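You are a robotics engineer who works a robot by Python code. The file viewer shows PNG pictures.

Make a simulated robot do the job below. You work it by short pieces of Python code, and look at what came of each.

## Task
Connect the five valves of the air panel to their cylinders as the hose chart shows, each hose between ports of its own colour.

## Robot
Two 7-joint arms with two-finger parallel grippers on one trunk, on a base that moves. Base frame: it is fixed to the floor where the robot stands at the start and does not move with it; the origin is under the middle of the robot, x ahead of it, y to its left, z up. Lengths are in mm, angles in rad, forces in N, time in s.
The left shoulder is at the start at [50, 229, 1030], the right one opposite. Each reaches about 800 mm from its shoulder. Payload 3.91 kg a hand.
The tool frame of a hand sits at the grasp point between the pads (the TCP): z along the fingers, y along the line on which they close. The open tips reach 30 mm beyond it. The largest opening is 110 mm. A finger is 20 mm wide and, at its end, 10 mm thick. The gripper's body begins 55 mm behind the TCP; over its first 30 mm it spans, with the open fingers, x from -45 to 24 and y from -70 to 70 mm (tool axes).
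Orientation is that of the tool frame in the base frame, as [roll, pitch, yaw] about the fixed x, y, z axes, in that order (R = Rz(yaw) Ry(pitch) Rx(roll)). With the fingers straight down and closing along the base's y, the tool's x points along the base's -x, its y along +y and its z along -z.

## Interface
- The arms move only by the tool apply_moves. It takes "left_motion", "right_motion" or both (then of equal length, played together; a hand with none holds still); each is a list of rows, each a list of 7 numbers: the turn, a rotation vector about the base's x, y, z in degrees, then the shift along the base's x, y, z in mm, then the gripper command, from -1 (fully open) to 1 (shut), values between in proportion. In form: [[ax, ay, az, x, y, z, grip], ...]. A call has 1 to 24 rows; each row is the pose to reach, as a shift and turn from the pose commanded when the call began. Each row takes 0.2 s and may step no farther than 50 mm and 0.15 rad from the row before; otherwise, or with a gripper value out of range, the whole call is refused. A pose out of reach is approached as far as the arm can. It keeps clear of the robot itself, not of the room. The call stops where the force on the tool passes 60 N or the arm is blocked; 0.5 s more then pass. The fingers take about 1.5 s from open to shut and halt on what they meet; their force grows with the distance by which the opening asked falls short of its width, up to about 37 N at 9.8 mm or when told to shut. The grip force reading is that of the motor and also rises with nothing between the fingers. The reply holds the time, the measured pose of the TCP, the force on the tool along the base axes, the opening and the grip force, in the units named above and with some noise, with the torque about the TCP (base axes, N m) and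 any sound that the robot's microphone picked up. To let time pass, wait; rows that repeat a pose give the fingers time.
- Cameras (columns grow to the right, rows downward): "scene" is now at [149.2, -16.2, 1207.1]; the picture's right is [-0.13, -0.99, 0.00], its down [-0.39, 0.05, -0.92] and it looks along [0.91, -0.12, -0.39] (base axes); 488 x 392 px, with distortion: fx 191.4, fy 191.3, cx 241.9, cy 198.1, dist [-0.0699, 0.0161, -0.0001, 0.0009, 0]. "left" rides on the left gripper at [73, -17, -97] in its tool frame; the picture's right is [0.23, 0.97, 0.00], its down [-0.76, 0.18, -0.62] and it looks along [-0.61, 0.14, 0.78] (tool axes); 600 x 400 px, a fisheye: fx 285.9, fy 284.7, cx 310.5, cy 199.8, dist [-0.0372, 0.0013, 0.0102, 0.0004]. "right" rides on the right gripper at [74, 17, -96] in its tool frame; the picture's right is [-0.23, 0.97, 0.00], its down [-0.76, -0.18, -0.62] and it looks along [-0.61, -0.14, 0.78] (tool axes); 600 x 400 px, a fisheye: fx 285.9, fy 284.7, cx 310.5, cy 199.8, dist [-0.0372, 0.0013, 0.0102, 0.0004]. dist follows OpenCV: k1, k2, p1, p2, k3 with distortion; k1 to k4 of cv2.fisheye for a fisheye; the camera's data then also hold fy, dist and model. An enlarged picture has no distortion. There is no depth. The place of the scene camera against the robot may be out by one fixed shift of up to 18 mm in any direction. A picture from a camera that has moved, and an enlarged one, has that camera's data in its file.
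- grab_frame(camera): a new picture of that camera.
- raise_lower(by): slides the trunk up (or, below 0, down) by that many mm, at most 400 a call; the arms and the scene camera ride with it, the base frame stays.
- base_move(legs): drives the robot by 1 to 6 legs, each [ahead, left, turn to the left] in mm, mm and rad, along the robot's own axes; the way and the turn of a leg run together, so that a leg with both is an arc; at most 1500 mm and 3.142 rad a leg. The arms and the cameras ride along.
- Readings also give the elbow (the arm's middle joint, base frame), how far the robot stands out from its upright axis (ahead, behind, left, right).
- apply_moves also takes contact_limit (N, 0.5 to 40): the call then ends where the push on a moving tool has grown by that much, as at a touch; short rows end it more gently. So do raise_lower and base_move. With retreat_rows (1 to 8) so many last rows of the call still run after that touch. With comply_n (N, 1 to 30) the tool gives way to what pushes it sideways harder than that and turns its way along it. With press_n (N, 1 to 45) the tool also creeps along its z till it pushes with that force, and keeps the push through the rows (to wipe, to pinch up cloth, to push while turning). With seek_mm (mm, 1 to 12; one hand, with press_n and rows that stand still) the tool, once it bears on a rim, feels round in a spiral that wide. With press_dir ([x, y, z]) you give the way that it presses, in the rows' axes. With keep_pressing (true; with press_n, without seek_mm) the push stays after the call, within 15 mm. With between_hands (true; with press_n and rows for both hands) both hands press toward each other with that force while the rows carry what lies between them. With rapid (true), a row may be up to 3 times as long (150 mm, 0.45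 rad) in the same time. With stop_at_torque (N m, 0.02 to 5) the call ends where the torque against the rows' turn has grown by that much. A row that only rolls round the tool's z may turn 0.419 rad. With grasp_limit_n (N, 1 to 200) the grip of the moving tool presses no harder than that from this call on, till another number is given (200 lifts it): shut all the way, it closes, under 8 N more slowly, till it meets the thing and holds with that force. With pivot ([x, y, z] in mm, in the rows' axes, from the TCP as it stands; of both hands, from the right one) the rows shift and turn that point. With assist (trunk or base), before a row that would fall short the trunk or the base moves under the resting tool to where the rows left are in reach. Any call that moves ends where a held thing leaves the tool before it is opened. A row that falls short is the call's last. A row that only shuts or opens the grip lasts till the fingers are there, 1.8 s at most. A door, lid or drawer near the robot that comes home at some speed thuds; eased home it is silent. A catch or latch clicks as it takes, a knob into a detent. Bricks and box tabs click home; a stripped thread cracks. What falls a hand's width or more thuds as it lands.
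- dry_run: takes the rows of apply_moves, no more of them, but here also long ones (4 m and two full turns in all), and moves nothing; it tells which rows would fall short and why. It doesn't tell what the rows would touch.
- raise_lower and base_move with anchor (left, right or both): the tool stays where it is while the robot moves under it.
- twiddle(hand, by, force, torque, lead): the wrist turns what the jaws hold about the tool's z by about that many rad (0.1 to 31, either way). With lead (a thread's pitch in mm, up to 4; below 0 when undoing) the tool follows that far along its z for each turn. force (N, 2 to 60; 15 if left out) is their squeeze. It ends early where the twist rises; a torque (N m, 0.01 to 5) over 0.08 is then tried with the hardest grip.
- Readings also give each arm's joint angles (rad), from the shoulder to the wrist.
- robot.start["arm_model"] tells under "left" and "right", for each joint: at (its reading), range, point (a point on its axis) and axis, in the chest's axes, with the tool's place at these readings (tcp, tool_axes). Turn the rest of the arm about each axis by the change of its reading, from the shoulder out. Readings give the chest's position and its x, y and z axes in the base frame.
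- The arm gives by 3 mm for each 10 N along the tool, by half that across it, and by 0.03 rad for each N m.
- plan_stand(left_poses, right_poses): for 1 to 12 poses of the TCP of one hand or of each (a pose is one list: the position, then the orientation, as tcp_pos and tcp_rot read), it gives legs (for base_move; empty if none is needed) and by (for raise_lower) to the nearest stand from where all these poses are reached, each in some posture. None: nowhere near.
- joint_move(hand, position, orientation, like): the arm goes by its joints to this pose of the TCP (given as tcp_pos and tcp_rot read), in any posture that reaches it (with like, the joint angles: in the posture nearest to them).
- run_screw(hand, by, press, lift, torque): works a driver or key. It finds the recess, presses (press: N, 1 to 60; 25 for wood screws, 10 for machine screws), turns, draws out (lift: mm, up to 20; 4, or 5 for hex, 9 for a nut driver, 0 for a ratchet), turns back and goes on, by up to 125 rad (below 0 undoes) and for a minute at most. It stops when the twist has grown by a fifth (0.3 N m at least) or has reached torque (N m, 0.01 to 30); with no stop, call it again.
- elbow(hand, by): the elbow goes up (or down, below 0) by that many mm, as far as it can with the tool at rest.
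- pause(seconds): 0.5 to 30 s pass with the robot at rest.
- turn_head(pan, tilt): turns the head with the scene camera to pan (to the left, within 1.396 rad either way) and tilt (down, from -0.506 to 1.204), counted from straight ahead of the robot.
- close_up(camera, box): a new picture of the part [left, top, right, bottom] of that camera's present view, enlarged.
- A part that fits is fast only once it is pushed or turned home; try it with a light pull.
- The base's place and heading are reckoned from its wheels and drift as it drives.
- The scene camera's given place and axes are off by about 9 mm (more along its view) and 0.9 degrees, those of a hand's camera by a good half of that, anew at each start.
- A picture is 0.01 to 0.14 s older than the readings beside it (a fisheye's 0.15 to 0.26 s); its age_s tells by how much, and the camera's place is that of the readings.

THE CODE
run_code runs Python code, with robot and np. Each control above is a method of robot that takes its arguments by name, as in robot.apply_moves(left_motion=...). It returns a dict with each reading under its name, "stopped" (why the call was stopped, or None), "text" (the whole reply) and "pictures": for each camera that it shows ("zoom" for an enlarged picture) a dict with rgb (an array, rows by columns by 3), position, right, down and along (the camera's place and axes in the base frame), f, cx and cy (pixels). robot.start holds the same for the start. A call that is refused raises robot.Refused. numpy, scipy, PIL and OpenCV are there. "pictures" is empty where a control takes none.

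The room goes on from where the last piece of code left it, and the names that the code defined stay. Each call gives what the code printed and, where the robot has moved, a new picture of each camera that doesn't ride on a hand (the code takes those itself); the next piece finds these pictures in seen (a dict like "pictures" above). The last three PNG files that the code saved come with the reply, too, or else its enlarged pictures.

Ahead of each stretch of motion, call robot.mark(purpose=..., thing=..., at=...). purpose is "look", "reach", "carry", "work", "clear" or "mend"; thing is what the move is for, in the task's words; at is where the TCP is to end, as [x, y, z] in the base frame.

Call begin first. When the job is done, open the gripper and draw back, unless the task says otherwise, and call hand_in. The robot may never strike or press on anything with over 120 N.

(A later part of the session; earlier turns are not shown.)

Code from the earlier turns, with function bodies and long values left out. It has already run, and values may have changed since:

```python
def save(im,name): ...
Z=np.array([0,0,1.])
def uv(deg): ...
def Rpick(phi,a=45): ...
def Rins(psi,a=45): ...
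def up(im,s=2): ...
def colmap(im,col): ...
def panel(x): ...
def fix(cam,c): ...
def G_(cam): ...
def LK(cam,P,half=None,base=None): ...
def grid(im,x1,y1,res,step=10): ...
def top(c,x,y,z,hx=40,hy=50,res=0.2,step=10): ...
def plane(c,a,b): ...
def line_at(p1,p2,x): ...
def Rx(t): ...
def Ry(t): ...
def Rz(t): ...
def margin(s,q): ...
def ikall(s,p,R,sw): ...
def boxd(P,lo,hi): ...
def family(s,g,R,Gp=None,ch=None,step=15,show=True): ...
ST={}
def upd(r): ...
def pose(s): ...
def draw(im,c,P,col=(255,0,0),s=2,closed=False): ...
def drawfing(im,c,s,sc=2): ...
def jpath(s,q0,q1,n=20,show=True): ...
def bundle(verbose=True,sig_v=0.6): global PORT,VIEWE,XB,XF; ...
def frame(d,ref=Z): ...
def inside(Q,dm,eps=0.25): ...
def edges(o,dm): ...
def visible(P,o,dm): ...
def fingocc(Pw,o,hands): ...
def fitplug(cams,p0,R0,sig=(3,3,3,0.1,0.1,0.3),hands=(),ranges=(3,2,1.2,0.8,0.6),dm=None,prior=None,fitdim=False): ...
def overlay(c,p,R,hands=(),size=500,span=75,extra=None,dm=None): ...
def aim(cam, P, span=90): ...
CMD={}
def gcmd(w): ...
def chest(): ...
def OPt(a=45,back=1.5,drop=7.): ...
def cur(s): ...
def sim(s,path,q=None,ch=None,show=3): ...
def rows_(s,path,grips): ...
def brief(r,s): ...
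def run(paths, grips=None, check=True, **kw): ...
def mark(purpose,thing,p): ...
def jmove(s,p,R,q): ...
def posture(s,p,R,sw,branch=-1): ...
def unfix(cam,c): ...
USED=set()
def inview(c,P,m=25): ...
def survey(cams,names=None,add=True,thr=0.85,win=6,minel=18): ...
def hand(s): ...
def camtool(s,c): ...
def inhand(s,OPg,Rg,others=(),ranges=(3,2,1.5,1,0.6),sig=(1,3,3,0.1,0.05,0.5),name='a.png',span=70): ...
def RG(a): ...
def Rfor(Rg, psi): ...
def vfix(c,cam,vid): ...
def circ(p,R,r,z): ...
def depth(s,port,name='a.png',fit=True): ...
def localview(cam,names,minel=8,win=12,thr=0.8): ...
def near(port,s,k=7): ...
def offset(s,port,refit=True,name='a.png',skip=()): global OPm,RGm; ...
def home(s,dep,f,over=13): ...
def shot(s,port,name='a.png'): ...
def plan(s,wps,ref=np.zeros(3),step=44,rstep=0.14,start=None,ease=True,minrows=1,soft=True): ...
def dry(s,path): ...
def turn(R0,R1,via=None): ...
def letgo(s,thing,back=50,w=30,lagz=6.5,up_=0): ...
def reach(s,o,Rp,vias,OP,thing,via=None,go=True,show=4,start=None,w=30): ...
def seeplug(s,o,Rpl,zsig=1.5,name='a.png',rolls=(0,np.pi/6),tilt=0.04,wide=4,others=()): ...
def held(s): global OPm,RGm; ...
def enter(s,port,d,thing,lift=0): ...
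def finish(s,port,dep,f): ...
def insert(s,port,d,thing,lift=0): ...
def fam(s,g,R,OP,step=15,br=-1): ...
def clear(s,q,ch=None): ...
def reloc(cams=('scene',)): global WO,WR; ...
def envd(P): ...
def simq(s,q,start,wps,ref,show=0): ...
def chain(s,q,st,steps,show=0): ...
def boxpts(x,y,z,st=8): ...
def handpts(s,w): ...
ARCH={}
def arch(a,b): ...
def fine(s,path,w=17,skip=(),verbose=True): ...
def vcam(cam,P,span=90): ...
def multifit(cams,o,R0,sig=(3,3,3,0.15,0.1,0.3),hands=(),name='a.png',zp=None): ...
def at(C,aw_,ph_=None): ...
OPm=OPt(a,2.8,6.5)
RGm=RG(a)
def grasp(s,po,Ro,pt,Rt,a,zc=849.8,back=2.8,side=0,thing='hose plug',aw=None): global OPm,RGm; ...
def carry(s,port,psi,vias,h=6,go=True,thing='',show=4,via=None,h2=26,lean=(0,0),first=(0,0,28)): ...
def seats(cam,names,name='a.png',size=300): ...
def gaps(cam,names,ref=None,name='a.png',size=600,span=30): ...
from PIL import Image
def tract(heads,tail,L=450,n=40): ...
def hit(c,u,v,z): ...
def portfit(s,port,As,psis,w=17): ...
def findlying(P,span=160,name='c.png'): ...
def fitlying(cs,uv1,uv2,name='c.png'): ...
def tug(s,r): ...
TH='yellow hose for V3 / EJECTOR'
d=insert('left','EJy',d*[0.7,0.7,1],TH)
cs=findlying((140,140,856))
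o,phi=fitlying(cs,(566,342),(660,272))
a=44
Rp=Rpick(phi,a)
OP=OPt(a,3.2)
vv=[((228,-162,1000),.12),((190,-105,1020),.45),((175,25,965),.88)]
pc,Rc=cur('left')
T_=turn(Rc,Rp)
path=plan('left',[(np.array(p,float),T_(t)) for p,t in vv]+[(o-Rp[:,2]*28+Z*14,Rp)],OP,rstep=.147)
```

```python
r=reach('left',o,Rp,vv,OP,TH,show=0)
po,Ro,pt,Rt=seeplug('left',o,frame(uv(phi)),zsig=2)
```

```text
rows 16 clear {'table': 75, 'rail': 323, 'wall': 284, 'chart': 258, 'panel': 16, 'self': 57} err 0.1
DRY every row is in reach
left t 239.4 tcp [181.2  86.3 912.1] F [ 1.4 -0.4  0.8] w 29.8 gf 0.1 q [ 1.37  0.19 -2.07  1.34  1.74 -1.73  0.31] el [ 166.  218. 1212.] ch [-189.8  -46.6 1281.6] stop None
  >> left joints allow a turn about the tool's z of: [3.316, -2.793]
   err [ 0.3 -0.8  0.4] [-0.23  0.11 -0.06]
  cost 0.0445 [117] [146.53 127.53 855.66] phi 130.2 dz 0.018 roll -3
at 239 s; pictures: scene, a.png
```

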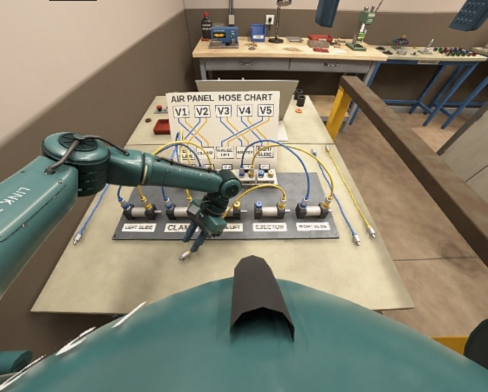

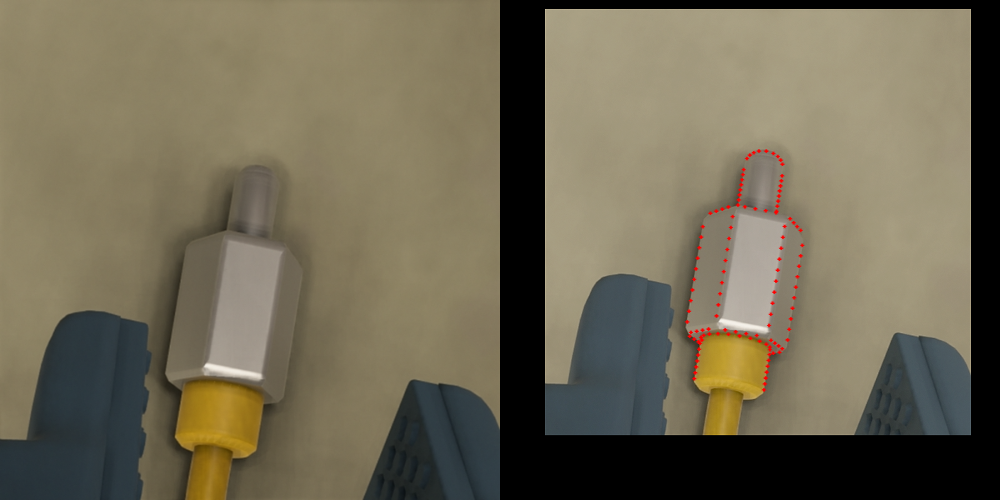

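```python
r=grasp('left',po,Ro,pt,Rt,44,back=3.2,thing=TH)
assert 16<ST['left_gripper_width']<18
vias=[((185,45,975),.5),((310,-8,1000),.94)]
carry('left','V3y',-14,vias,h=7,go=False,thing=TH,show=3,first=(-4,0,28))
```

```text
shift [-15.06  17.94 -34.75] turn [0.36 0.02 0.6 ]
left t 240.7 tcp [167.6 103.2 879.2] F [ 1.2 -1.6  1.3] w 29.9 gf 0.5 q [ 1.31  0.22 -2.1   1.33  1.69 -1.68  0.31] el [ 158.  225. 1193.] ch [-190.   -46.8 1281.7] stop None
  >> left joints allow a turn about the tool's z of: [3.316, -2.793]
   err [ 1.7 -1.8  2.3] [-0.06 -0.02 -0.26]
left t 241.9 tcp [168.1 104.  878.9] F [-0.6 -0.6  3.2] w 17.2 gf 36.8 q [ 1.31  0.22 -2.1   1.33  1.69 -1.68  0.31] el [ 158.  225. 1193.] ch [-190.1  -46.7 1281.7] stop None
  >> left joints allow a turn about the tool's z of: [3.316, -2.793]
   err [ 2.2 -1.   2. ] [-0.11  0.04 -0.18]
  held [ 6.75 -0.3  36.34] [ 0.72 -0.02  0.69] cost 0.055 axis over corner 7.1
2 [164.  94. 956.] [ 1.51  0.4  -2.01  1.75  1.64 -1.57  0.61] [ 152.  285. 1255.] 0.0
5 [ 183.   46. 1005.] [ 1.62  0.45 -1.92  1.97  1.46 -1.41  0.94] [ 147.  300. 1288.] 0.0
8 [ 221.   16. 1027.] [ 1.63  0.49 -1.9   2.07  1.11 -1.27  1.25] [ 142.  311. 1293.] 0.0
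11 [ 296.   -4. 1032.] [ 1.55  0.48 -1.9   1.98  0.65 -1.16  1.52] [ 143.  310. 1268.] 0.0
14 [ 417.  -16. 1005.] [ 1.47  0.33 -1.89  1.47  0.68 -0.86  1.35] [ 157.  266. 1246.] 0.0
17 [417. -16. 975.] [ 1.4   0.32 -1.9   1.42  0.58 -0.83  1.42] [ 155.  261. 1226.] 0.0
rows 18 clear {'table': 67, 'rail': 439, 'wall': 185, 'chart': 181, 'panel': 24, 'self': 73} err 0.1
   fine {'fing-port': (6, 'V3b', 18), 'fing-hose': (14, 'V4b', 15), 'body-port': (21, 'CLy', 0), 'body-hose': (15, 'V2y', 15), 'cam-port': (18, 'GLb', 18)}
DRY every row is in reach
at 242 s; pictures: scene, a.png
```

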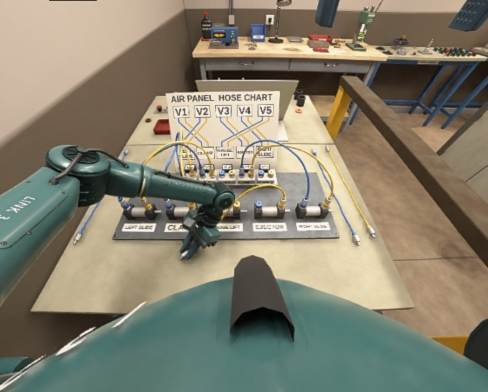

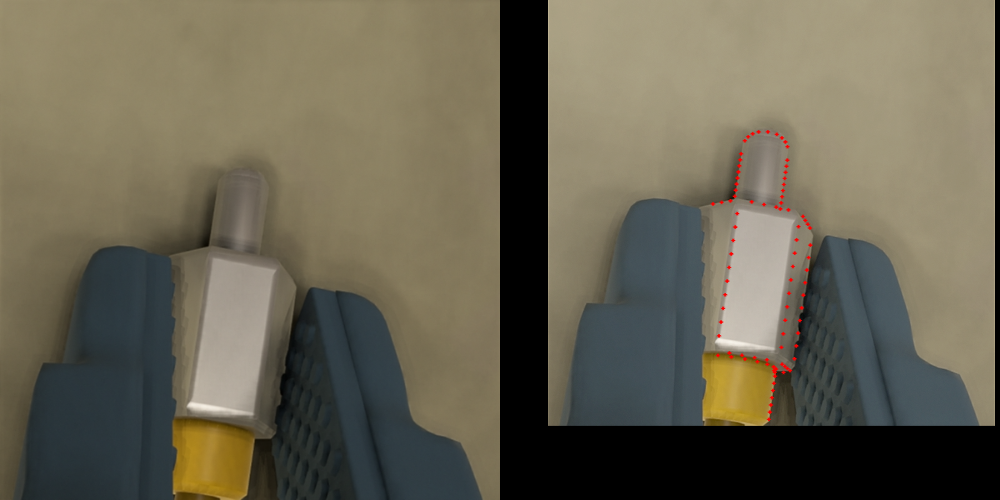

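```python
def aimport(s,port):
    e=localview(s,near(port,s,8))
    if abs(e[2])>1.5:upd(robot.pause(seconds=0.5));print('(waited)')
    return offset(s,port)
r=carry('left','V3y',-14,vias,h=7,thing=TH,show=0,first=(-4,0,28))
d=aimport('left','V3y')
```

```text
rows 18 clear {'table': 67, 'rail': 439, 'wall': 185, 'chart': 181, 'panel': 24, 'self': 73} err 0.1
   fine {'fing-port': (6, 'V3b', 18), 'fing-hose': (14, 'V4b', 15), 'body-port': (21, 'CLy', 0), 'body-hose': (15, 'V2y', 15), 'cam-port': (18, 'GLb', 18)}
left t 245.8 tcp [417.7 -15.3 976.1] F [-0.7 -0.2 -0.2] w 17.2 gf 36.7 q [ 1.41  0.35 -1.9   1.45  0.57 -0.84  1.42] el [ 157.  265. 1227.] ch [-190.9  -47.6 1280.2] stop None
  >> left joints allow a turn about the tool's z of: [5.061, -2.793]
   err [0.2 0.8 1.3] [ 0.07 -0.32 -0.19]
left 4 mean off [ 0.14 -2.06  0.  ]
  view ['V3y', 'V3b', 'V5b', 'V5y'] [-0.16  1.75 -0.02] [0.01 0.   0.1 ] res 0.5
left 4 mean off [ 0.14 -2.06  0.  ]
  view ['V3y', 'V3b', 'V5b', 'V5y'] [-0.16  1.75 -0.02] [0.01 0.   0.1 ] res 0.5
  in hand [ 7.19 -0.32 36.22] [ 0.74 -0.01  0.67] cost 0.053
  tip - port [0.44 2.16 9.68] dir [-0.03 -0.   -1.  ]
at 246 s; pictures: scene, ports.png, a.png
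```

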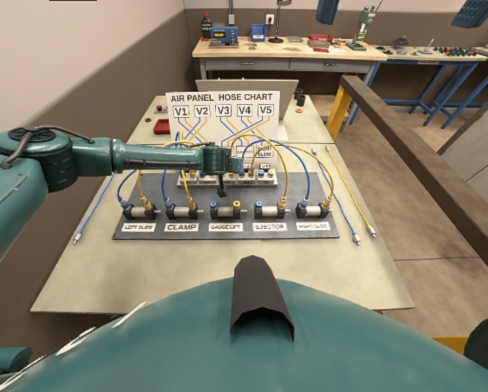

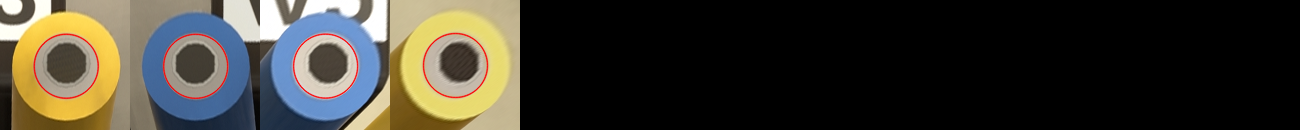

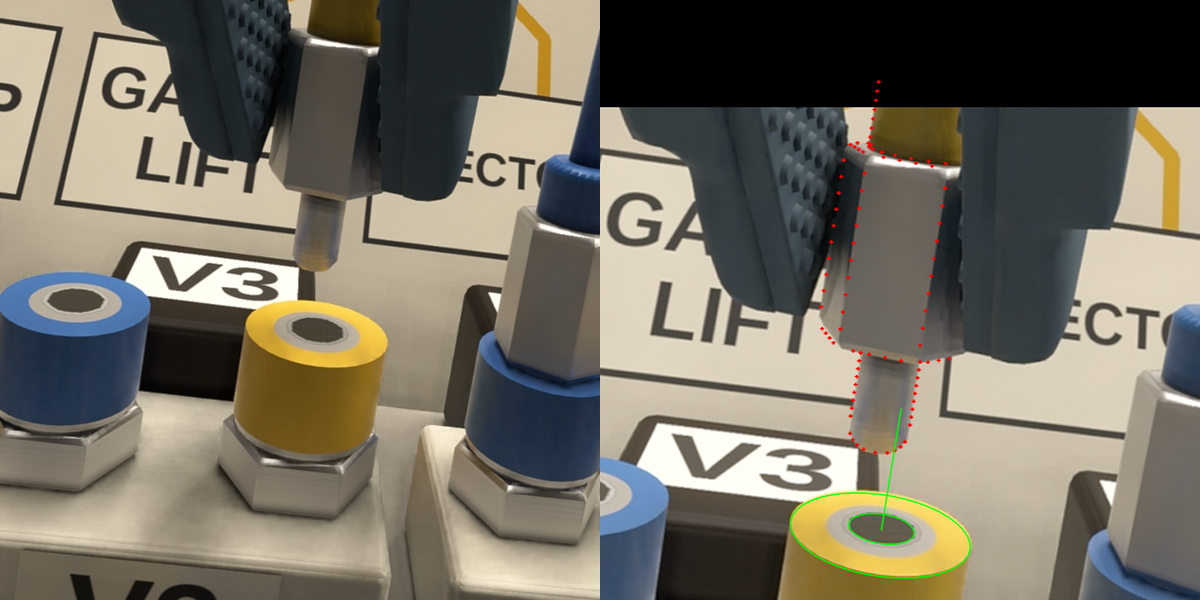

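```python
upd(robot.pause(seconds=0.5));d=offset('left','V3y',name='b.png')
assert np.hypot(d[0],d[1])<3 and 5<d[2]<11
d=insert('left','V3y',d*[0.8,0.8,1],TH)
```

```text
left 4 mean off [ 2.41 -2.02  0.  ]
  view ['V3y', 'V3b', 'V5b', 'V5y'] [ 0.02  0.53 -1.06] [0.03 0.02 0.08] res 0.5
  in hand [ 7.23 -0.29 36.1 ] [ 0.74 -0.01  0.67] cost 0.053
  tip - port [0.23 1.31 8.74] dir [-0.03  0.   -1.  ]
left t 247.7 tcp [418.4 -16.5 963.2] F [-0.2  2.3  5.1] w 17.1 gf 37.2 q [ 1.38  0.33 -1.9   1.42  0.54 -0.83  1.43] el [ 158.  260. 1215.] ch [-191.7  -45.1 1280.3] stop None
  >> left joints allow a turn about the tool's z of: [5.061, -2.793]
   err [1.1 0.6 2.6] [ 0.19 -0.47 -0.2 ]
entered 4.6 F [-0.2  2.3  5.1]
left t 249.2 tcp [417.5 -16.5 954.4] F [-4.6  3.8 19.5] w 17.1 gf 36.9 q [ 1.35  0.32 -1.91  1.39  0.49 -0.81  1.47] el [ 157.  255. 1206.] ch [-192.1  -44.9 1281.7] stop None
  >> left joints allow a turn about the tool's z of: [5.061, -2.793]
  >> heard: snap
   err [ 0.2  0.6 13.6] [ 0.05 -1.5   0.1 ]
left t 249.9 tcp [417.4 -16.8 955.3] F [ 1.7  0.1 -7. ] w 17.1 gf 37.5 q [ 1.36  0.33 -1.91  1.4   0.53 -0.82  1.44] el [ 160.  257. 1214.] ch [-189.1  -45.  1281. ] stop None
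  >> left joints allow a turn about the tool's z of: [5.061, -2.793]
   err [ 0.1  0.3 -2.5] [ 0.36  0.02 -0.16]
SEATED V3y
at 250 s; pictures: scene, ports.png, b.png, a.png
```

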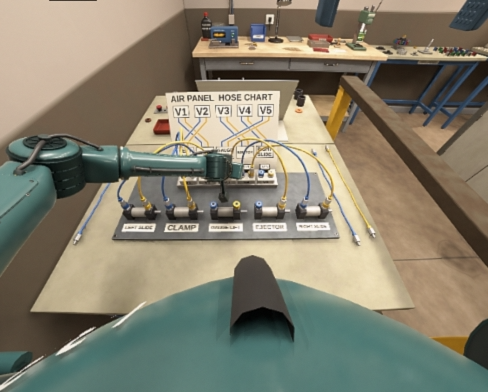

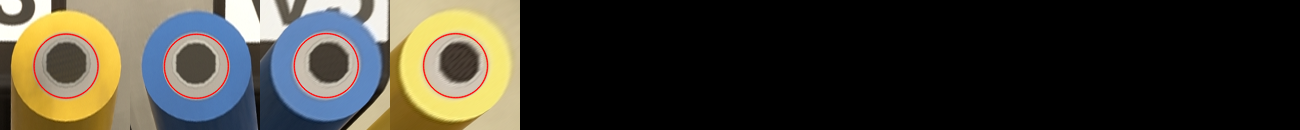

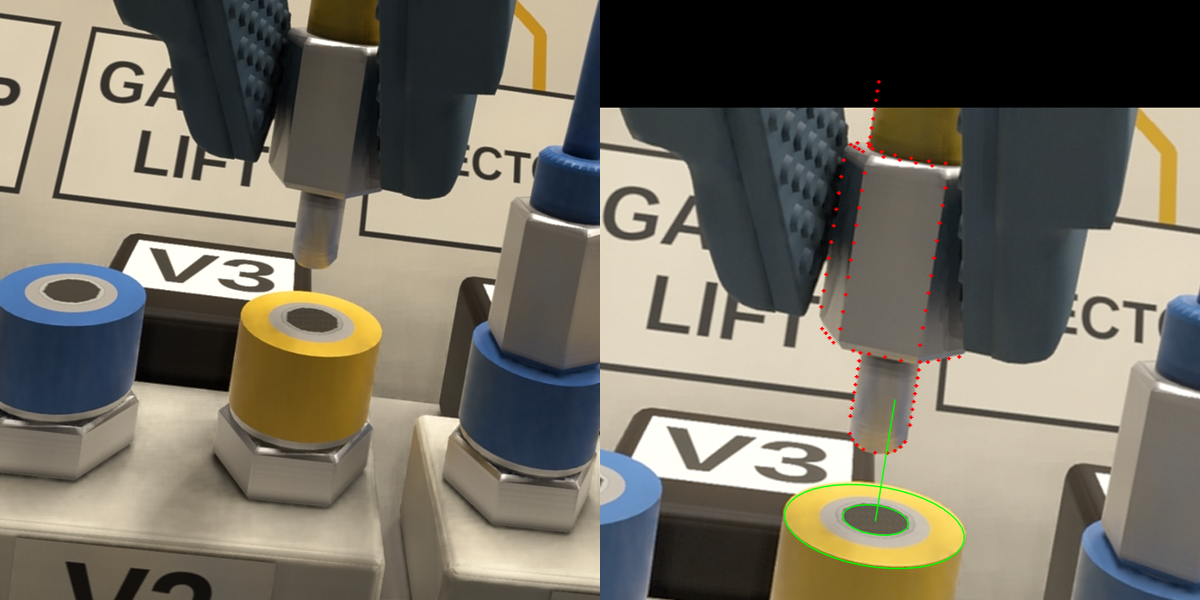

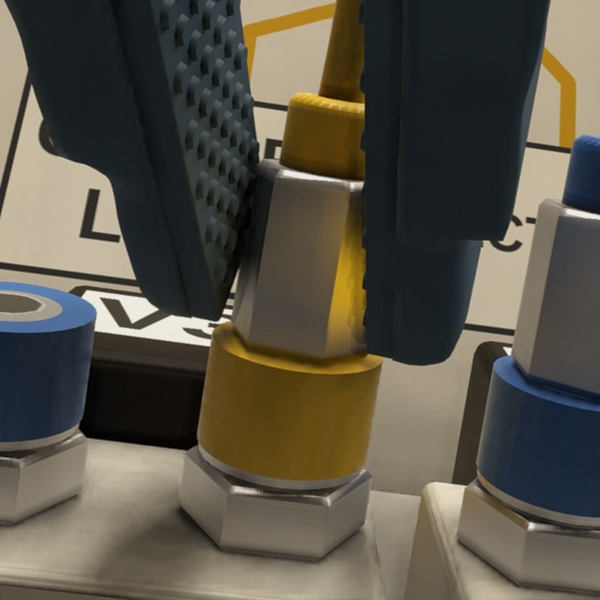

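```python
ARCH['V3y']=arch('V3y','EJy')
p4,R4=multifit([aim('scene',np.array([201,492,856.]),80)],np.array([201,492,856.]),frame(uv(180)),zp=(856,1,.03),name='c.png')
ob=np.array([p4[0],p4[1],856.]);phi=180;a=33;Rp=Rpick(phi,a);OP=OPt(a,3.2);o=ob-[0,18,0]
pc,Rc=cur('left');st=(pc-Z*2.5-Rc[:,2]*45,Rc)
vv=[((290,-10,1010),.15),((175,130,985),.5),((170,370,940),.92)]
T_=turn(Rc,Rp);path=plan('left',[(np.array(p,float),T_(t)) for p,t in vv]+[(o-Rp[:,2]*28+Z*14,Rp)],OP,rstep=.147,start=st);fo=fine('left',path+[(o-Rp@OP,Rp)],66)
q=sim('left',path+[(o-Rp@OP,Rp)],show=3)
portfit('left','EJb',(33,),(-45,-30,-15))
portfit('left','V3b',(40,44),(-20,-10,0,10))
```

```text
cost 0.0623 [69] [201.49 491.94 855.97] phi 178.0 dz -0.002
   fine {}
2 [ 294.   -8. 1043.] [ 1.56  0.47 -1.84  1.96  0.8  -1.19  1.5 ] [ 146.  307. 1272.] 0.0
5 [ 202.   63. 1034.] [ 1.59  0.7  -1.83  2.2   1.13 -1.27  1.43] [ 110.  370. 1280.] 0.0
8 [ 184.  181. 1011.] [ 1.6   1.02 -1.89  2.1   1.47 -1.29  0.99] [  40.  438. 1281.] 0.0
11 [191. 303. 986.] [ 1.58  1.13 -1.94  1.75  1.69 -1.45  0.54] [  11.  456. 1275.] 0.0
14 [210. 419. 947.] [ 1.46  1.01 -2.    1.18  1.8  -1.58  0.11] [  38.  437. 1253.] 0.0
17 [244. 473. 917.] [ 1.28  0.72 -1.99  0.48  1.87 -1.66 -0.27] [  93.  375. 1204.] 0.0
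19 [229. 474. 880.] [ 1.19  0.7  -1.98  0.43  1.89 -1.59 -0.29] [  90.  369. 1182.] 0.1
rows 20 clear {'table': 56, 'rail': 445, 'wall': 19, 'chart': 193, 'panel': 61, 'self': 91} err 0.2
33 -45 {}
33 -30 {}
33 -15 {}
40 -20 {'fing-port': (-1, 'V2y'), 'fing-hose': (6, 'V2y'), 'body-hose': (1, 'V1y'), 'cam-port': (6, 'GLb')}
40 -10 {'fing-port': (1, 'V2y'), 'fing-hose': (8, 'V2y'), 'body-hose': (0, 'V1y'), 'cam-port': (6, 'GLb')}
40 0 {'fing-port': (3, 'V3y'), 'fing-hose': (11, 'V3y'), 'cam-port': (9, 'GLy')}
40 10 {'fing-port': (1, 'V3y'), 'fing-hose': (7, 'V3y'), 'cam-port': (6, 'GLy')}
44 -20 {'fing-port': (-2, 'V2y'), 'fing-hose': (6, 'V2y'), 'body-hose': (3, 'V1y')}
44 -10 {'fing-port': (1, 'V2y'), 'fing-hose': (7, 'V2y'), 'body-hose': (1, 'V1y')}
44 0 {'fing-port': (2, 'V3y'), 'fing-hose': (10, 'V3y')}
44 10 {'fing-port': (1, 'V3y'), 'fing-hose': (7, 'V3y')}
at 250 s; pictures: c.png
```

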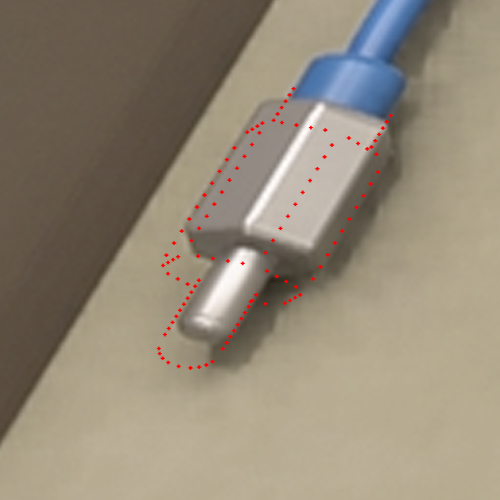

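```python
r=letgo('left',TH,back=45,lagz=2.5,w=24)
gaps('left',['V3y','V2y','V2b','V4b'],ref=['V3b','V5y','V5b'],name='b.png')
TH='blue hose for V3 / EJECTOR'
ob=np.array([204,491.5,856.]);o=ob-[0,18,0]
pc,Rc=cur('left');T_=turn(Rc,Rp);path=plan('left',[(np.array(p,float),T_(t)) for p,t in vv]+[(o-Rp[:,2]*28+Z*14,Rp)],OP,rstep=.147)
sim('left',path,show=0);dry('left',path+[(o-Rp@OP,Rp)]);mark('reach',TH,path[-1][0])
r=run({'left':path},{'left':[gcmd(24)]*3+[gcmd(66)]})
po,Ro,pt,Rt=seeplug('left',ob,frame(uv(phi)),zsig=2)
save(robot.grab_frame(camera='left')['pictures']['left']['rgb'],'c.png')
```

```text
left t 251.4 tcp [386.7  -7.5 986.4] F [0.  0.6 0.1] w 23.9 gf 0.1 q [ 1.43  0.41 -1.9   1.62  0.52 -0.93  1.49] el [ 153.  282. 1232.] ch [-190.   -46.4 1280. ] stop None
  >> left joints allow a turn about the tool's z of: [5.061, -2.793]
   err [ 0.8  1.9 -0.2] [ 0.44 -0.47  0.17]
left 2 mean off [11.98 -2.6   0.  ]
  view ['V3b', 'V5b'] [ 5.02 -2.72 -7.04] [-0.04  0.02  0.  ] res 0.3
rows 19 clear {'table': 94, 'rail': 445, 'wall': 19, 'chart': 194, 'panel': 63, 'self': 91} err 0.1
DRY every row is in reach
left t 255.6 tcp [245.6 474.1 918.5] F [-0.3  0.1 -0.2] w 66.1 gf 0.1 q [ 1.25  0.74 -1.92  0.47  1.81 -1.67 -0.28] el [  97.  372. 1206.] ch [-191.   -46.3 1284.4] stop None
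  >> left joints allow a turn about the tool's z of: [2.618, -3.316]
   err [-1.6  0.6  1.4] [-0.17 -0.17 -0.48]
  cost 0.032 [121] [204.62 489.12 857.12] phi 178.3 dz 0.006 roll -2
at 256 s; pictures: scene, b.png, a.png, c.png
```

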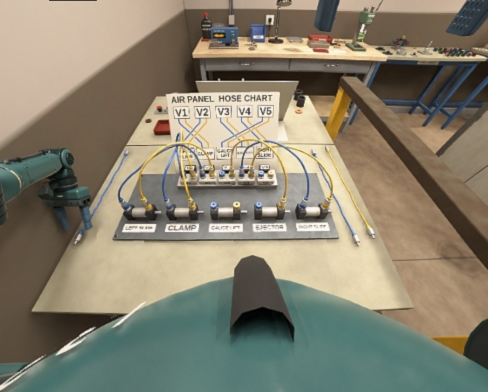

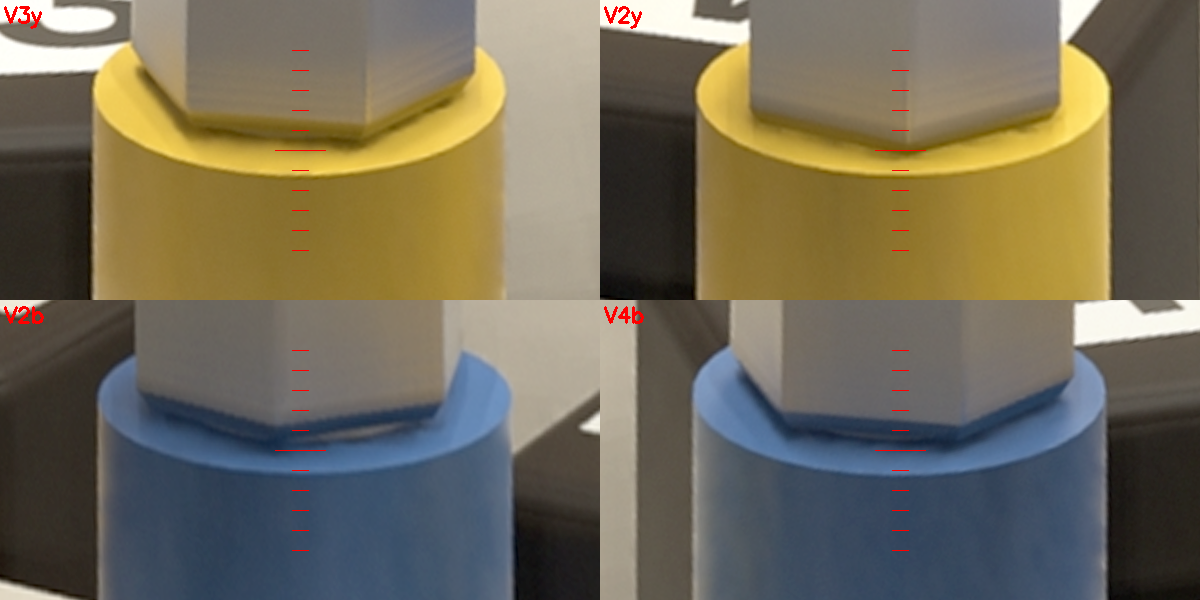

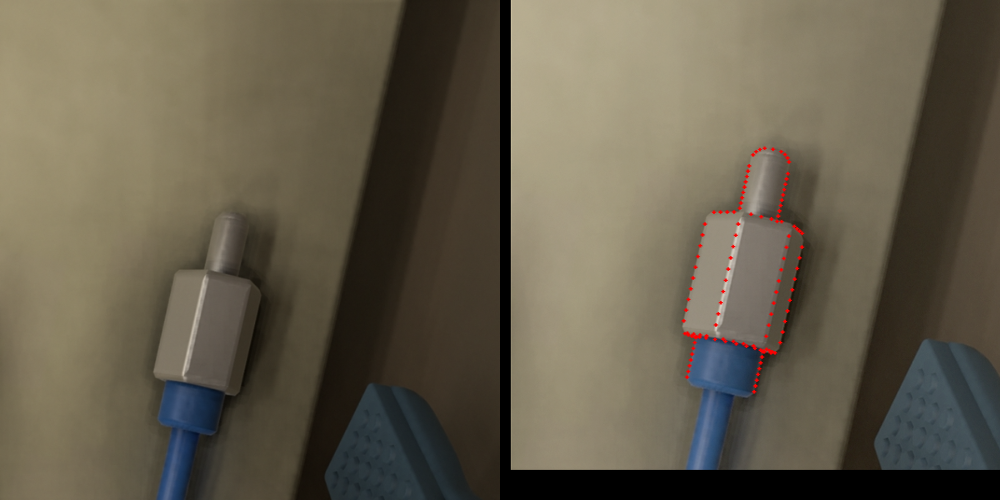

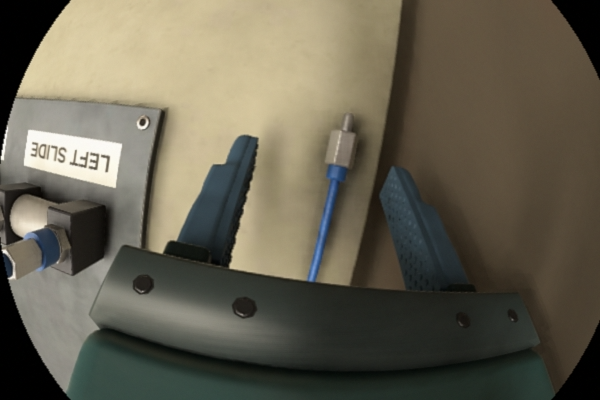

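```python
r=grasp('left',po,Ro,pt,Rt,33,back=3.5,side=15,thing=TH)
```

```text
shift [-14.6   -0.11 -37.85] turn [ 0.19  0.11 -1.17]
left t 257.0 tcp [231.6 472.8 880.3] F [ 0.5  0.5 -0.2] w 66.2 gf 0.0 q [ 1.17  0.72 -1.89  0.44  1.81 -1.59 -0.3 ] el [  90.  367. 1184.] ch [-191.2  -46.3 1284.5] stop None
  >> left joints allow a turn about the tool's z of: [2.618, -3.316]
   err [-0.9 -0.6  1.1] [ 0.02 -0.46  0.04]
left t 258.5 tcp [231.5 473.  880.1] F [0.3 0.9 2.8] w 16.9 gf 37.1 q [ 1.16  0.71 -1.89  0.42  1.81 -1.6  -0.31] el [  94.  368. 1182.] ch [-191.1  -46.5 1284.4] stop None
  >> left joints allow a turn about the tool's z of: [2.618, -3.316]
   err [-1.1 -0.4  0.9] [-0.02 -0.06  0.01]
  held [12.25 -0.18 35.48] [ 0.84 -0.    0.54] cost 0.017 axis over corner 7.5
at 259 s; pictures: scene, a.png
```

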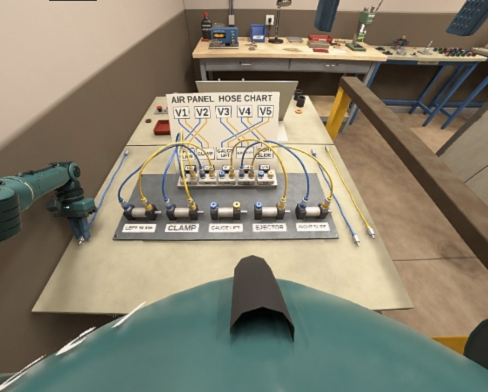

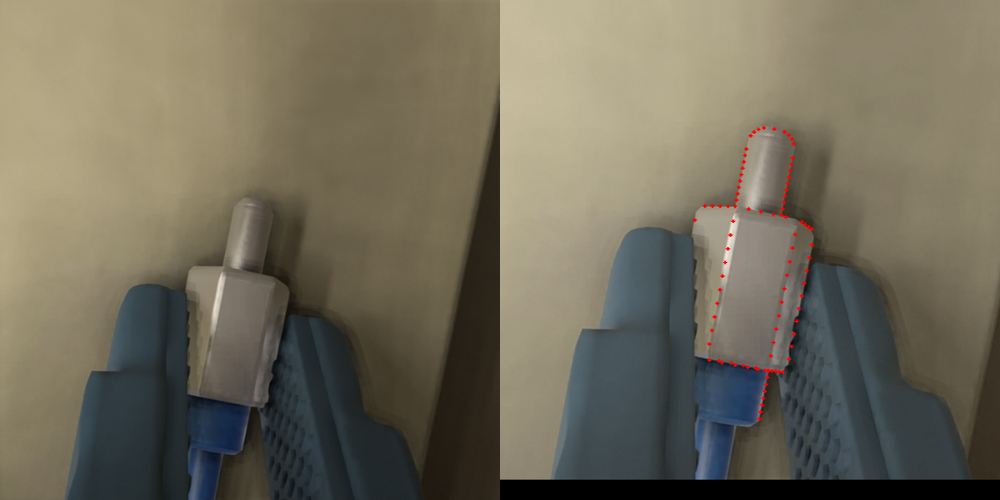

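```python
pc,Rc=cur('left');o1=pc+Rc@OPm
pa=plan('left',[(o1+[-8,-3,28],Rc),(np.array([130,440,940.]),Rc)],OPm,rstep=.147);q1=sim('left',pa,show=0)
vs=[((125,290,985),.15),((135,130,995),.45),((190,-10,995),.78),((275,-85,1000),.97)]
psi=-30;Ri=Rfor(RGm,psi);T_=turn(Rc,Ri)
pb=plan('left',[(np.array(p,float),T_(t)) for p,t in vs],OPm,start=pa[-1],rstep=.147);q2=sim('left',pb,q=q1,show=3)
hov=PORT['EJb']+Z*20
pcc=plan('left',[(hov+Z*26,Ri),(hov,Ri)],OPm,start=pb[-1],rstep=.147);q3=sim('left',pcc+[(pcc[-1][0]-Z*30,Ri)],q=q2,show=9);fine('left',[pb[-1]]+pcc+[(pcc[-1][0]-Z*20,Ri)],17,skip=('EJb',))
for B in(200,240):
    tr=tract([(204,474,856),(130-B,440,940)]+[np.array(p)-[B,0,0] for p,t in vs[:2]],(685,495),L=440)
    tr2=tract([np.array(p)-[B,0,0] for p,t in vs[1:]]+[vs[-1][0],(292,-110,960)],tr[-1],L=385)
    print(B,np.vstack([tr,tr2])[::16].round().astype(int).tolist())
```

```text
rows 6 clear {'table': 77, 'rail': 751, 'wall': 22, 'chart': 204, 'panel': 62, 'self': 123} err 0.1
2 [ 151.  334. 1005.] [ 1.54  1.24 -1.87  1.79  1.71 -1.6   0.46] [ -24.  470. 1275.] 0.0
5 [ 144.  204. 1026.] [ 1.56  1.17 -1.81  2.19  1.55 -1.37  0.84] [  -2.  460. 1278.] 0.0
8 [ 149.   79. 1032.] [ 1.5   0.88 -1.81  2.4   1.04 -1.22  1.32] [  70.  410. 1266.] 0.1
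11 [ 197.  -26. 1030.] [ 1.38  0.55 -1.84  2.27  0.45 -1.24  1.54] [ 127.  329. 1228.] 0.0
14 [ 256.  -73. 1031.] [ 1.34  0.43 -1.84  2.06  0.23 -1.13  1.54] [ 140.  295. 1214.] 0.1
15 [ 256.  -74. 1031.] [ 1.34  0.43 -1.84  2.06  0.22 -1.12  1.54] [ 140.  294. 1213.] 0.0
rows 16 clear {'table': 153, 'rail': 402, 'wall': 27, 'chart': 306, 'panel': 111, 'self': 68} err 0.1
5 [273. -99. 944.] [ 1.16  0.32 -1.91  1.78 -0.03 -1.    1.63] [ 131.  261. 1157.] 0.0
rows 6 clear {'table': 61, 'rail': 378, 'wall': 215, 'chart': 284, 'panel': 40, 'self': 75} err 0.0
   fine {}
200 [[644, 493], [529, 487], [413, 479], [354, 474], [335, 470], [310, 460], [285, 447], [255, 425], [190, 365], [171, 340], [153, 310], [147, 296], [142, 276], [140, 266], [140, 266], [145, 248], [147, 242], [150, 236]]
240 [[644, 493], [513, 486], [380, 477], [314, 472], [295, 468], [270, 459], [246, 445], [216, 424], [151, 364], [132, 340], [114, 309], [108, 296], [103, 276], [100, 266], [101, 263], [113, 233], [116, 228], [119, 221]]
at 259 s; pictures: none, as the robot has not moved
```

```python
X0=chest()[0];B=225
mark('carry',TH,pa[-1][0]-[B,0,0])
r=run({'left':pa})
r=upd(robot.base_move(legs=[[-B,0,0]]));CMD.clear();brief(r,'left')
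c=aim('scene',np.array([250,380,856.]),600);save(c['rgb'],'b.png')
Bd=np.array([X0-chest()[0],0,0]);print(Bd)
pc,Rc=cur('left');T_=turn(Rc,Ri)
pb=plan('left',[(np.array(p,float)-Bd,T_(t)) for p,t in vs],OPm,rstep=.147);q2=sim('left',pb,show=0)
assert abs(chest()[1]+46)<8
mark('carry',TH,pb[-1][0]+Bd)
r=run({'left':pb})
c=aim('scene',np.array([150,150,856.]),800);save(up(c['rgb'],2),'a.png')
```

```text
left t 260.1 tcp [161.4 439.6 964. ] F [ 0.6 -0.  -0.2] w 17.0 gf 36.7 q [ 1.5   1.2  -2.    1.36  1.73 -1.65  0.13] el [   2.  461. 1267.] ch [-189.3  -45.6 1282.1] stop None
  >> left joints allow a turn about the tool's z of: [3.142, -2.793]
   err [1.8 0.1 1. ] [-0.07 -0.17 -0.02]
left t 262.1 tcp [-54.5 446.3 964.5] F [0.  0.6 0.6] w 17.0 gf 37.1 q [ 1.5   1.2  -2.    1.36  1.73 -1.65  0.13] el [-217.  466. 1264.] ch [-403.8  -44.  1282.7] stop None
[212.69   0.     0.  ]
rows 17 clear {'table': 153, 'rail': 402, 'wall': 24, 'chart': 499, 'panel': 266, 'self': 67} err 0.1
left t 265.9 tcp [  44.3  -76.4 1030.2] F [ 1.3 -0.2 -0.4] w 17.0 gf 37.0 q [ 1.37  0.42 -1.85  2.06  0.24 -1.14  1.56] el [ -63.  291. 1218.] ch [-404.   -42.2 1281. ] stop None
  >> left joints allow a turn about the tool's z of: [5.585, -2.793]
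   err [ 0.6 -2.5 -0.4] [0.06 0.01 0.11]
at 266 s; pictures: scene, b.png, a.png
```

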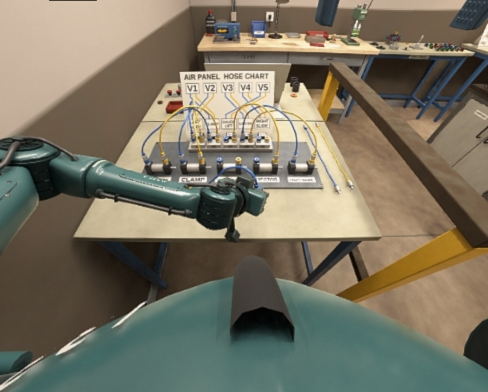

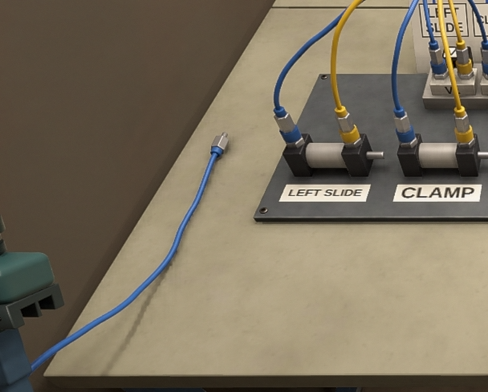

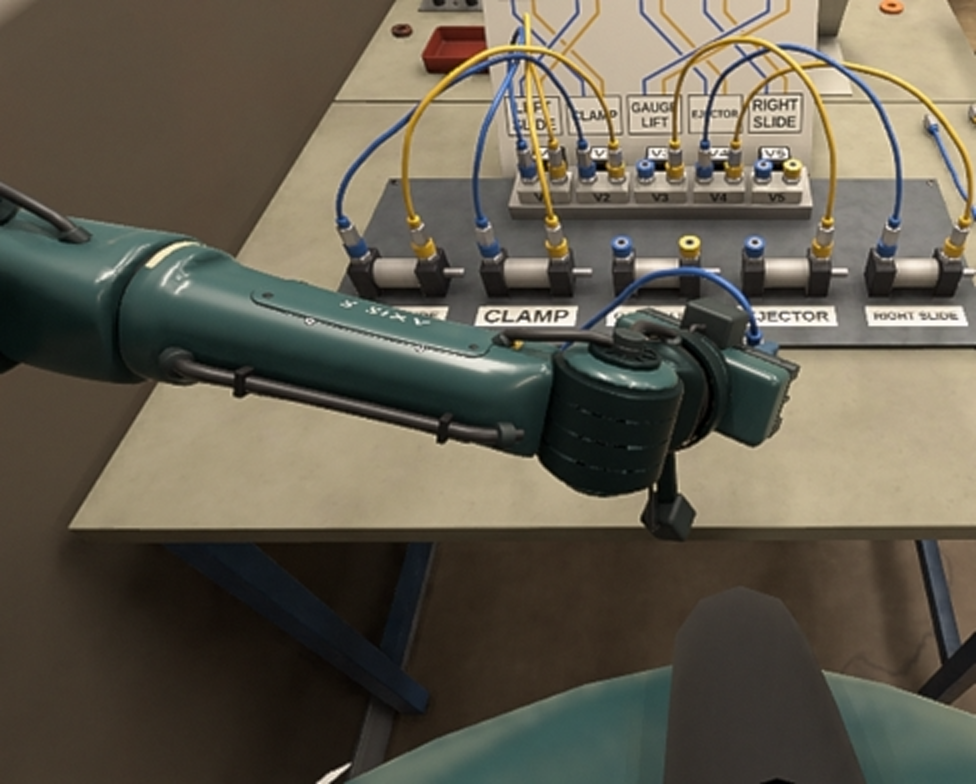

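```python
ARCH['V3b']=arch('V3b','EJb');U0=set(USED);USED|={'V3b','EJb'}
print('V5b');portfit('right','V5b',(35,45),(30,45,60,75,90))
USED|={'V5b','GLb'};print('V5y');portfit('right','V5y',(35,45),(45,60,75,90))
print('GLy');portfit('right','GLy',(33,),(0,15,30,45))
USED.clear();USED|=U0;del ARCH['V3b']
```

```text
V5b
35 30 {'fing-port': (6, 'V4y'), 'body-hose': (0, 'V3y'), 'cam-port': (-6, 'EJy'), 'cam-hose': (2, 'V3y')}
35 45 {'fing-port': (9, 'V4y'), 'body-hose': (0, 'V3y'), 'cam-port': (-6, 'RSb'), 'cam-hose': (2, 'V4b')}
35 60 {'fing-port': (11, 'V5y'), 'body-hose': (0, 'V4y'), 'cam-port': (13, 'RSb')}
35 75 {'fing-port': (13, 'V5y'), 'fing-block': (13, ''), 'body-hose': (8, 'V4y')}
35 90 {'fing-block': (12, '')}
45 30 {'fing-port': (6, 'V4y'), 'body-hose': (-1, 'V4y'), 'cam-port': (-6, 'EJy'), 'cam-hose': (2, 'V3y')}
45 45 {'fing-port': (8, 'V5y'), 'body-hose': (-2, 'V4y'), 'cam-port': (8, 'RSb'), 'cam-hose': (-1, 'V4b')}
45 60 {'fing-port': (11, 'V5y'), 'body-hose': (0, 'V4y')}
45 75 {'fing-port': (14, 'V5y'), 'fing-block': (14, ''), 'body-hose': (-1, 'V4y')}
45 90 {'fing-block': (12, ''), 'body-hose': (10, 'V4y')}
V5y
35 45 {'fing-port': (9, 'V5b'), 'body-hose': (-1, 'V4b'), 'cam-port': (-10, 'RSb'), 'cam-hose': (-1, 'V4b')}
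35 60 {'fing-port': (13, 'V5b'), 'body-hose': (-1, 'V4y'), 'cam-port': (0, 'RSy'), 'cam-hose': (3, 'V4y')}
35 75 {'fing-block': (13, ''), 'body-hose': (6, 'V4y')}
35 90 {'fing-block': (12, '')}
45 45 {'fing-port': (9, 'V5b'), 'body-hose': (0, 'V4y'), 'cam-port': (-6, 'RSb'), 'cam-hose': (-1, 'V4b')}
45 60 {'fing-port': (13, 'V5b'), 'body-hose': (1, 'V4y'), 'cam-hose': (3, 'V4y')}
45 75 {'fing-block': (14, ''), 'body-hose': (-1, 'V4y')}
45 90 {'fing-block': (12, '')}
GLy
33 0 {}
33 15 {}
33 30 {}
33 45 {'fing-port': (13, 'EJb'), 'body-hose': (7, 'V3b')}
at 266 s; pictures: none, as the robot has not moved
```

```python
def famc(s,g,R,OP,ch,br=-1,minc=10):
    out=[(sw,q,c_,k,el) for sw,q,c_,k,el in family(s,g,R,OP,step=10,ch=np.array(ch,float),show=False) if q[5]*br>0 and sw>=0 and abs(q[1])<1.9]
    return ' '.join('%d:%d%s%s'%(sw,c_,k[0],'!' if margin(s,q)<0.15 else '') for sw,q,c_,k,el in out)
keys={'pick b5':((185,-425,856),Rpick(180,33),OPt(33,3.2)),'pull b5':((130,-400,940),Rpick(180,33),OPt(33,3.2)),'pick y5':((210,-465,856),Rpick(180,33),OPt(33,3.2)),
'GLb':(PORT['GLb'],Rins(25,33),OPt(33,3.2)),'pick2':((135,-270,856),Rpick(235,35),OPt(35,3.2)),'over':((370,-200,1150),Rins(70,35),OPt(35,3.2)),'V5b85':(PORT['V5b'],Rins(85,35),OPt(35,3.2)),'V5y85':(PORT['V5y'],Rins(85,35),OPt(35,3.2)),'V5y75':(PORT['V5y'],Rins(75,35),OPt(35,3.2))}
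for ch in[(-190,-46,1280),(-190,10,1280),(-190,60,1280),(-150,30,1280)]:
    print(ch)
    for k,(g,R,OP_) in keys.items():print('  ',k,famc('right',g,R,OP_,ch))
```

```text
(-190, -46, 1280)
   pick b5 60:-13r! 70:-24r! 80:-20r 90:-6r 100:4r 110:11r 120:12p 130:12p 140:12p!
   pull b5 80:-1r! 90:25r 100:40r 110:43r 120:43r 130:43r!
   pick y5 60:-8r! 70:-8r! 80:-8r 90:-8r 100:-7r 110:-7r 120:-7r 130:-7r 140:-7r!
   GLb 0:-45s 10:-13s 20:17s 30:30s 40:41s 50:50s 60:51p 70:51p 80:51p 90:51p 100:51p 110:51p 120:48s 130:38s! 140:25s!
   pick2 80:32p! 90:32p 100:32p 110:32p 120:32p 130:32p!
   over 0:53s! 10:67s 20:56r 30:25r 40:3r 50:0r 60:18r 70:47r 80:81r 90:116r 100:139s 110:135s!
   V5b85 0:47s 10:50s 20:54p 30:54p 40:54p 50:54p 60:54p 70:54p 80:54p 90:54p 100:54p 140:53p!
   V5y85 0:55s 10:58s 20:61s 30:63s 40:66p 50:66p 60:66p 70:66p 80:66p 90:66p 100:66p 140:66p!
   V5y75 0:42p 10:42p 20:42p 30:42p 40:42p 50:42p 60:42p 70:42p 80:42p 90:42p 100:42p 140:42p!
(-190, 10, 1280)
   pick b5 60:13p! 70:13p! 80:12p 90:12p 100:12p 110:12p 120:12p 130:12p 140:12p!
   pull b5 80:6r! 90:35r! 100:43r 110:43r 120:43r
   pick y5 0:-8r! 10:-8r! 20:-8r! 30:-8r! 40:-8r! 50:-8r! 60:-8r! 70:-8r 80:-8r 90:-8r 100:-7r 110:-7r 120:-7r 130:-7r 140:-7r 150:-7r!
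   GLb 0:-26s 10:4s 20:31s 30:49s 40:51p 50:51p 60:51p 70:51p 80:51p 90:51p 100:51p 110:51p 120:51p 130:51p!
   pick2 80:32p! 90:32p 100:32p 110:32p 120:32p 130:32p!
   over 0:66s! 10:79s! 20:88r 30:60r 40:39r 50:31r 60:38r 70:59r 80:88r 90:120r 100:145s 110:141s! 210:33s!
   V5b85 0:54p 10:54p 20:54p 30:54p 40:54p 50:54p 60:54p 70:54p 80:54p 90:54p 100:54p 140:53p!
   V5y85 
   V5y75 0:42p 10:42p 20:42p 30:42p 40:42p 50:42p 60:42p 70:42p 80:42p 90:42p 100:42p 140:42p!
(-190, 60, 1280)
   pick b5 50:13p! 60:13p! 70:13p! 80:13p 90:12p 100:12p 110:12p 120:12p 130:12p 140:12p
   pull b5 80:36r! 90:43r! 100:43r 110:43r 120:43r 130:43r!
   pick y5 
   GLb 0:-10s 10:18s 20:45s 30:51p 40:51p 50:51p 60:51p 70:51p 80:51p 90:51p 100:51p 110:51p 120:51p 130:51p!
   pick2 80:32p! 90:32p 100:32p 110:32p 120:32p 130:32p!
   over 10:89s! 20:101s 30:94r 40:76r 50:66r 60:68r 70:82r 80:105r 90:132r 100:148s 110:144s! 210:48s!
   V5b85 
   V5y85 
   V5y75 0:42p 10:42p 20:42p 30:42p 40:42p 50:42p 60:42p 70:42p 80:42p 90:42p 100:42p 140:42p!
(-150, 30, 1280)
   pick b5 70:13p! 80:12p 90:12p 100:12p 110:12p 120:12p 130:12p 140:12p!
   pull b5 80:7r! 90:35r! 100:43r 110:43r 120:43r!
   pick y5 50:-8r! 60:-8r! 70:-8r! 80:-8r 90:-8r 100:-7r 110:-7r 120:-7r 130:-7r 140:-7r!
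   GLb 0:-23s 10:0s 20:21s 30:41s 40:51p 50:51p 60:51p 70:51p 80:51p 90:51p 100:51p 110:51p 120:51p 130:51p!
   pick2 80:32p! 90:32p 100:32p 110:32p 120:32p 130:32p!
   over 10:82s! 20:93r 30:63r 40:37r 50:25r 60:31r 70:53r 80:84r 90:120r 100:153s 110:149s! 210:34s!
   V5b85 0:51s 10:54p 20:54p 30:54p 40:54p 50:54p 60:54p 70:54p 80:54p 90:54p 100:54p 110:53p! 140:53p!
   V5y85 0:60s 10:66p 20:66p 30:66p 40:66p 50:66p 60:66p 70:66p 80:66p 90:66p 100:66p 110:66p!
   V5y75 0:42p 10:42p 20:42p 30:42p 40:42p 50:42p 60:42p 70:42p 80:42p 90:42p 100:42p 110:42p! 140:42p!
at 266 s; pictures: none, as the robot has not moved
```

```python
mark('carry',TH,cur('left')[0]+[213,55,0])
r=upd(robot.base_move(legs=[[213,55,0]]));CMD.clear();brief(r,'left')
out=survey(['scene','left'],add=False,win=12)
for c in out:print(c,[(n,(q-PORT[n]).round(1)) for n,q,_ in out[c]])
c=aim('right',np.array([200,100,900.]),500);Image.fromarray(c['rgb'][::-1,::-1]).resize((1080,720),Image.LANCZOS).save('b.png')
```

```text
left t 267.9 tcp [ 253.6  -24.3 1030.8] F [ 0.4  0.2 -1.2] w 17.0 gf 37.1 q [ 1.37  0.42 -1.85  2.06  0.24 -1.14  1.56] el [ 143.  347. 1218.] ch [-194.9    8.4 1281.6] stop None
scene 3 mean off [ 0.19 -2.99  0.  ]
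left 4 mean off [ 2.33 -1.44  0.  ]
scene [('V5b', array([ 0.3, -3.4,  0. ])), ('V5y', array([-0. , -3.4,  0. ])), ('EJb', array([ 0.3, -2.2,  0. ]))]
left [('V3b', array([ 2.8, -1.9,  0. ])), ('GLb', array([ 2.5, -1. ,  0. ])), ('GLy', array([ 2.2, -1.2,  0. ])), ('EJb', array([ 1.8, -1.6,  0. ]))]
at 268 s; pictures: scene, ports.png, b.png
```

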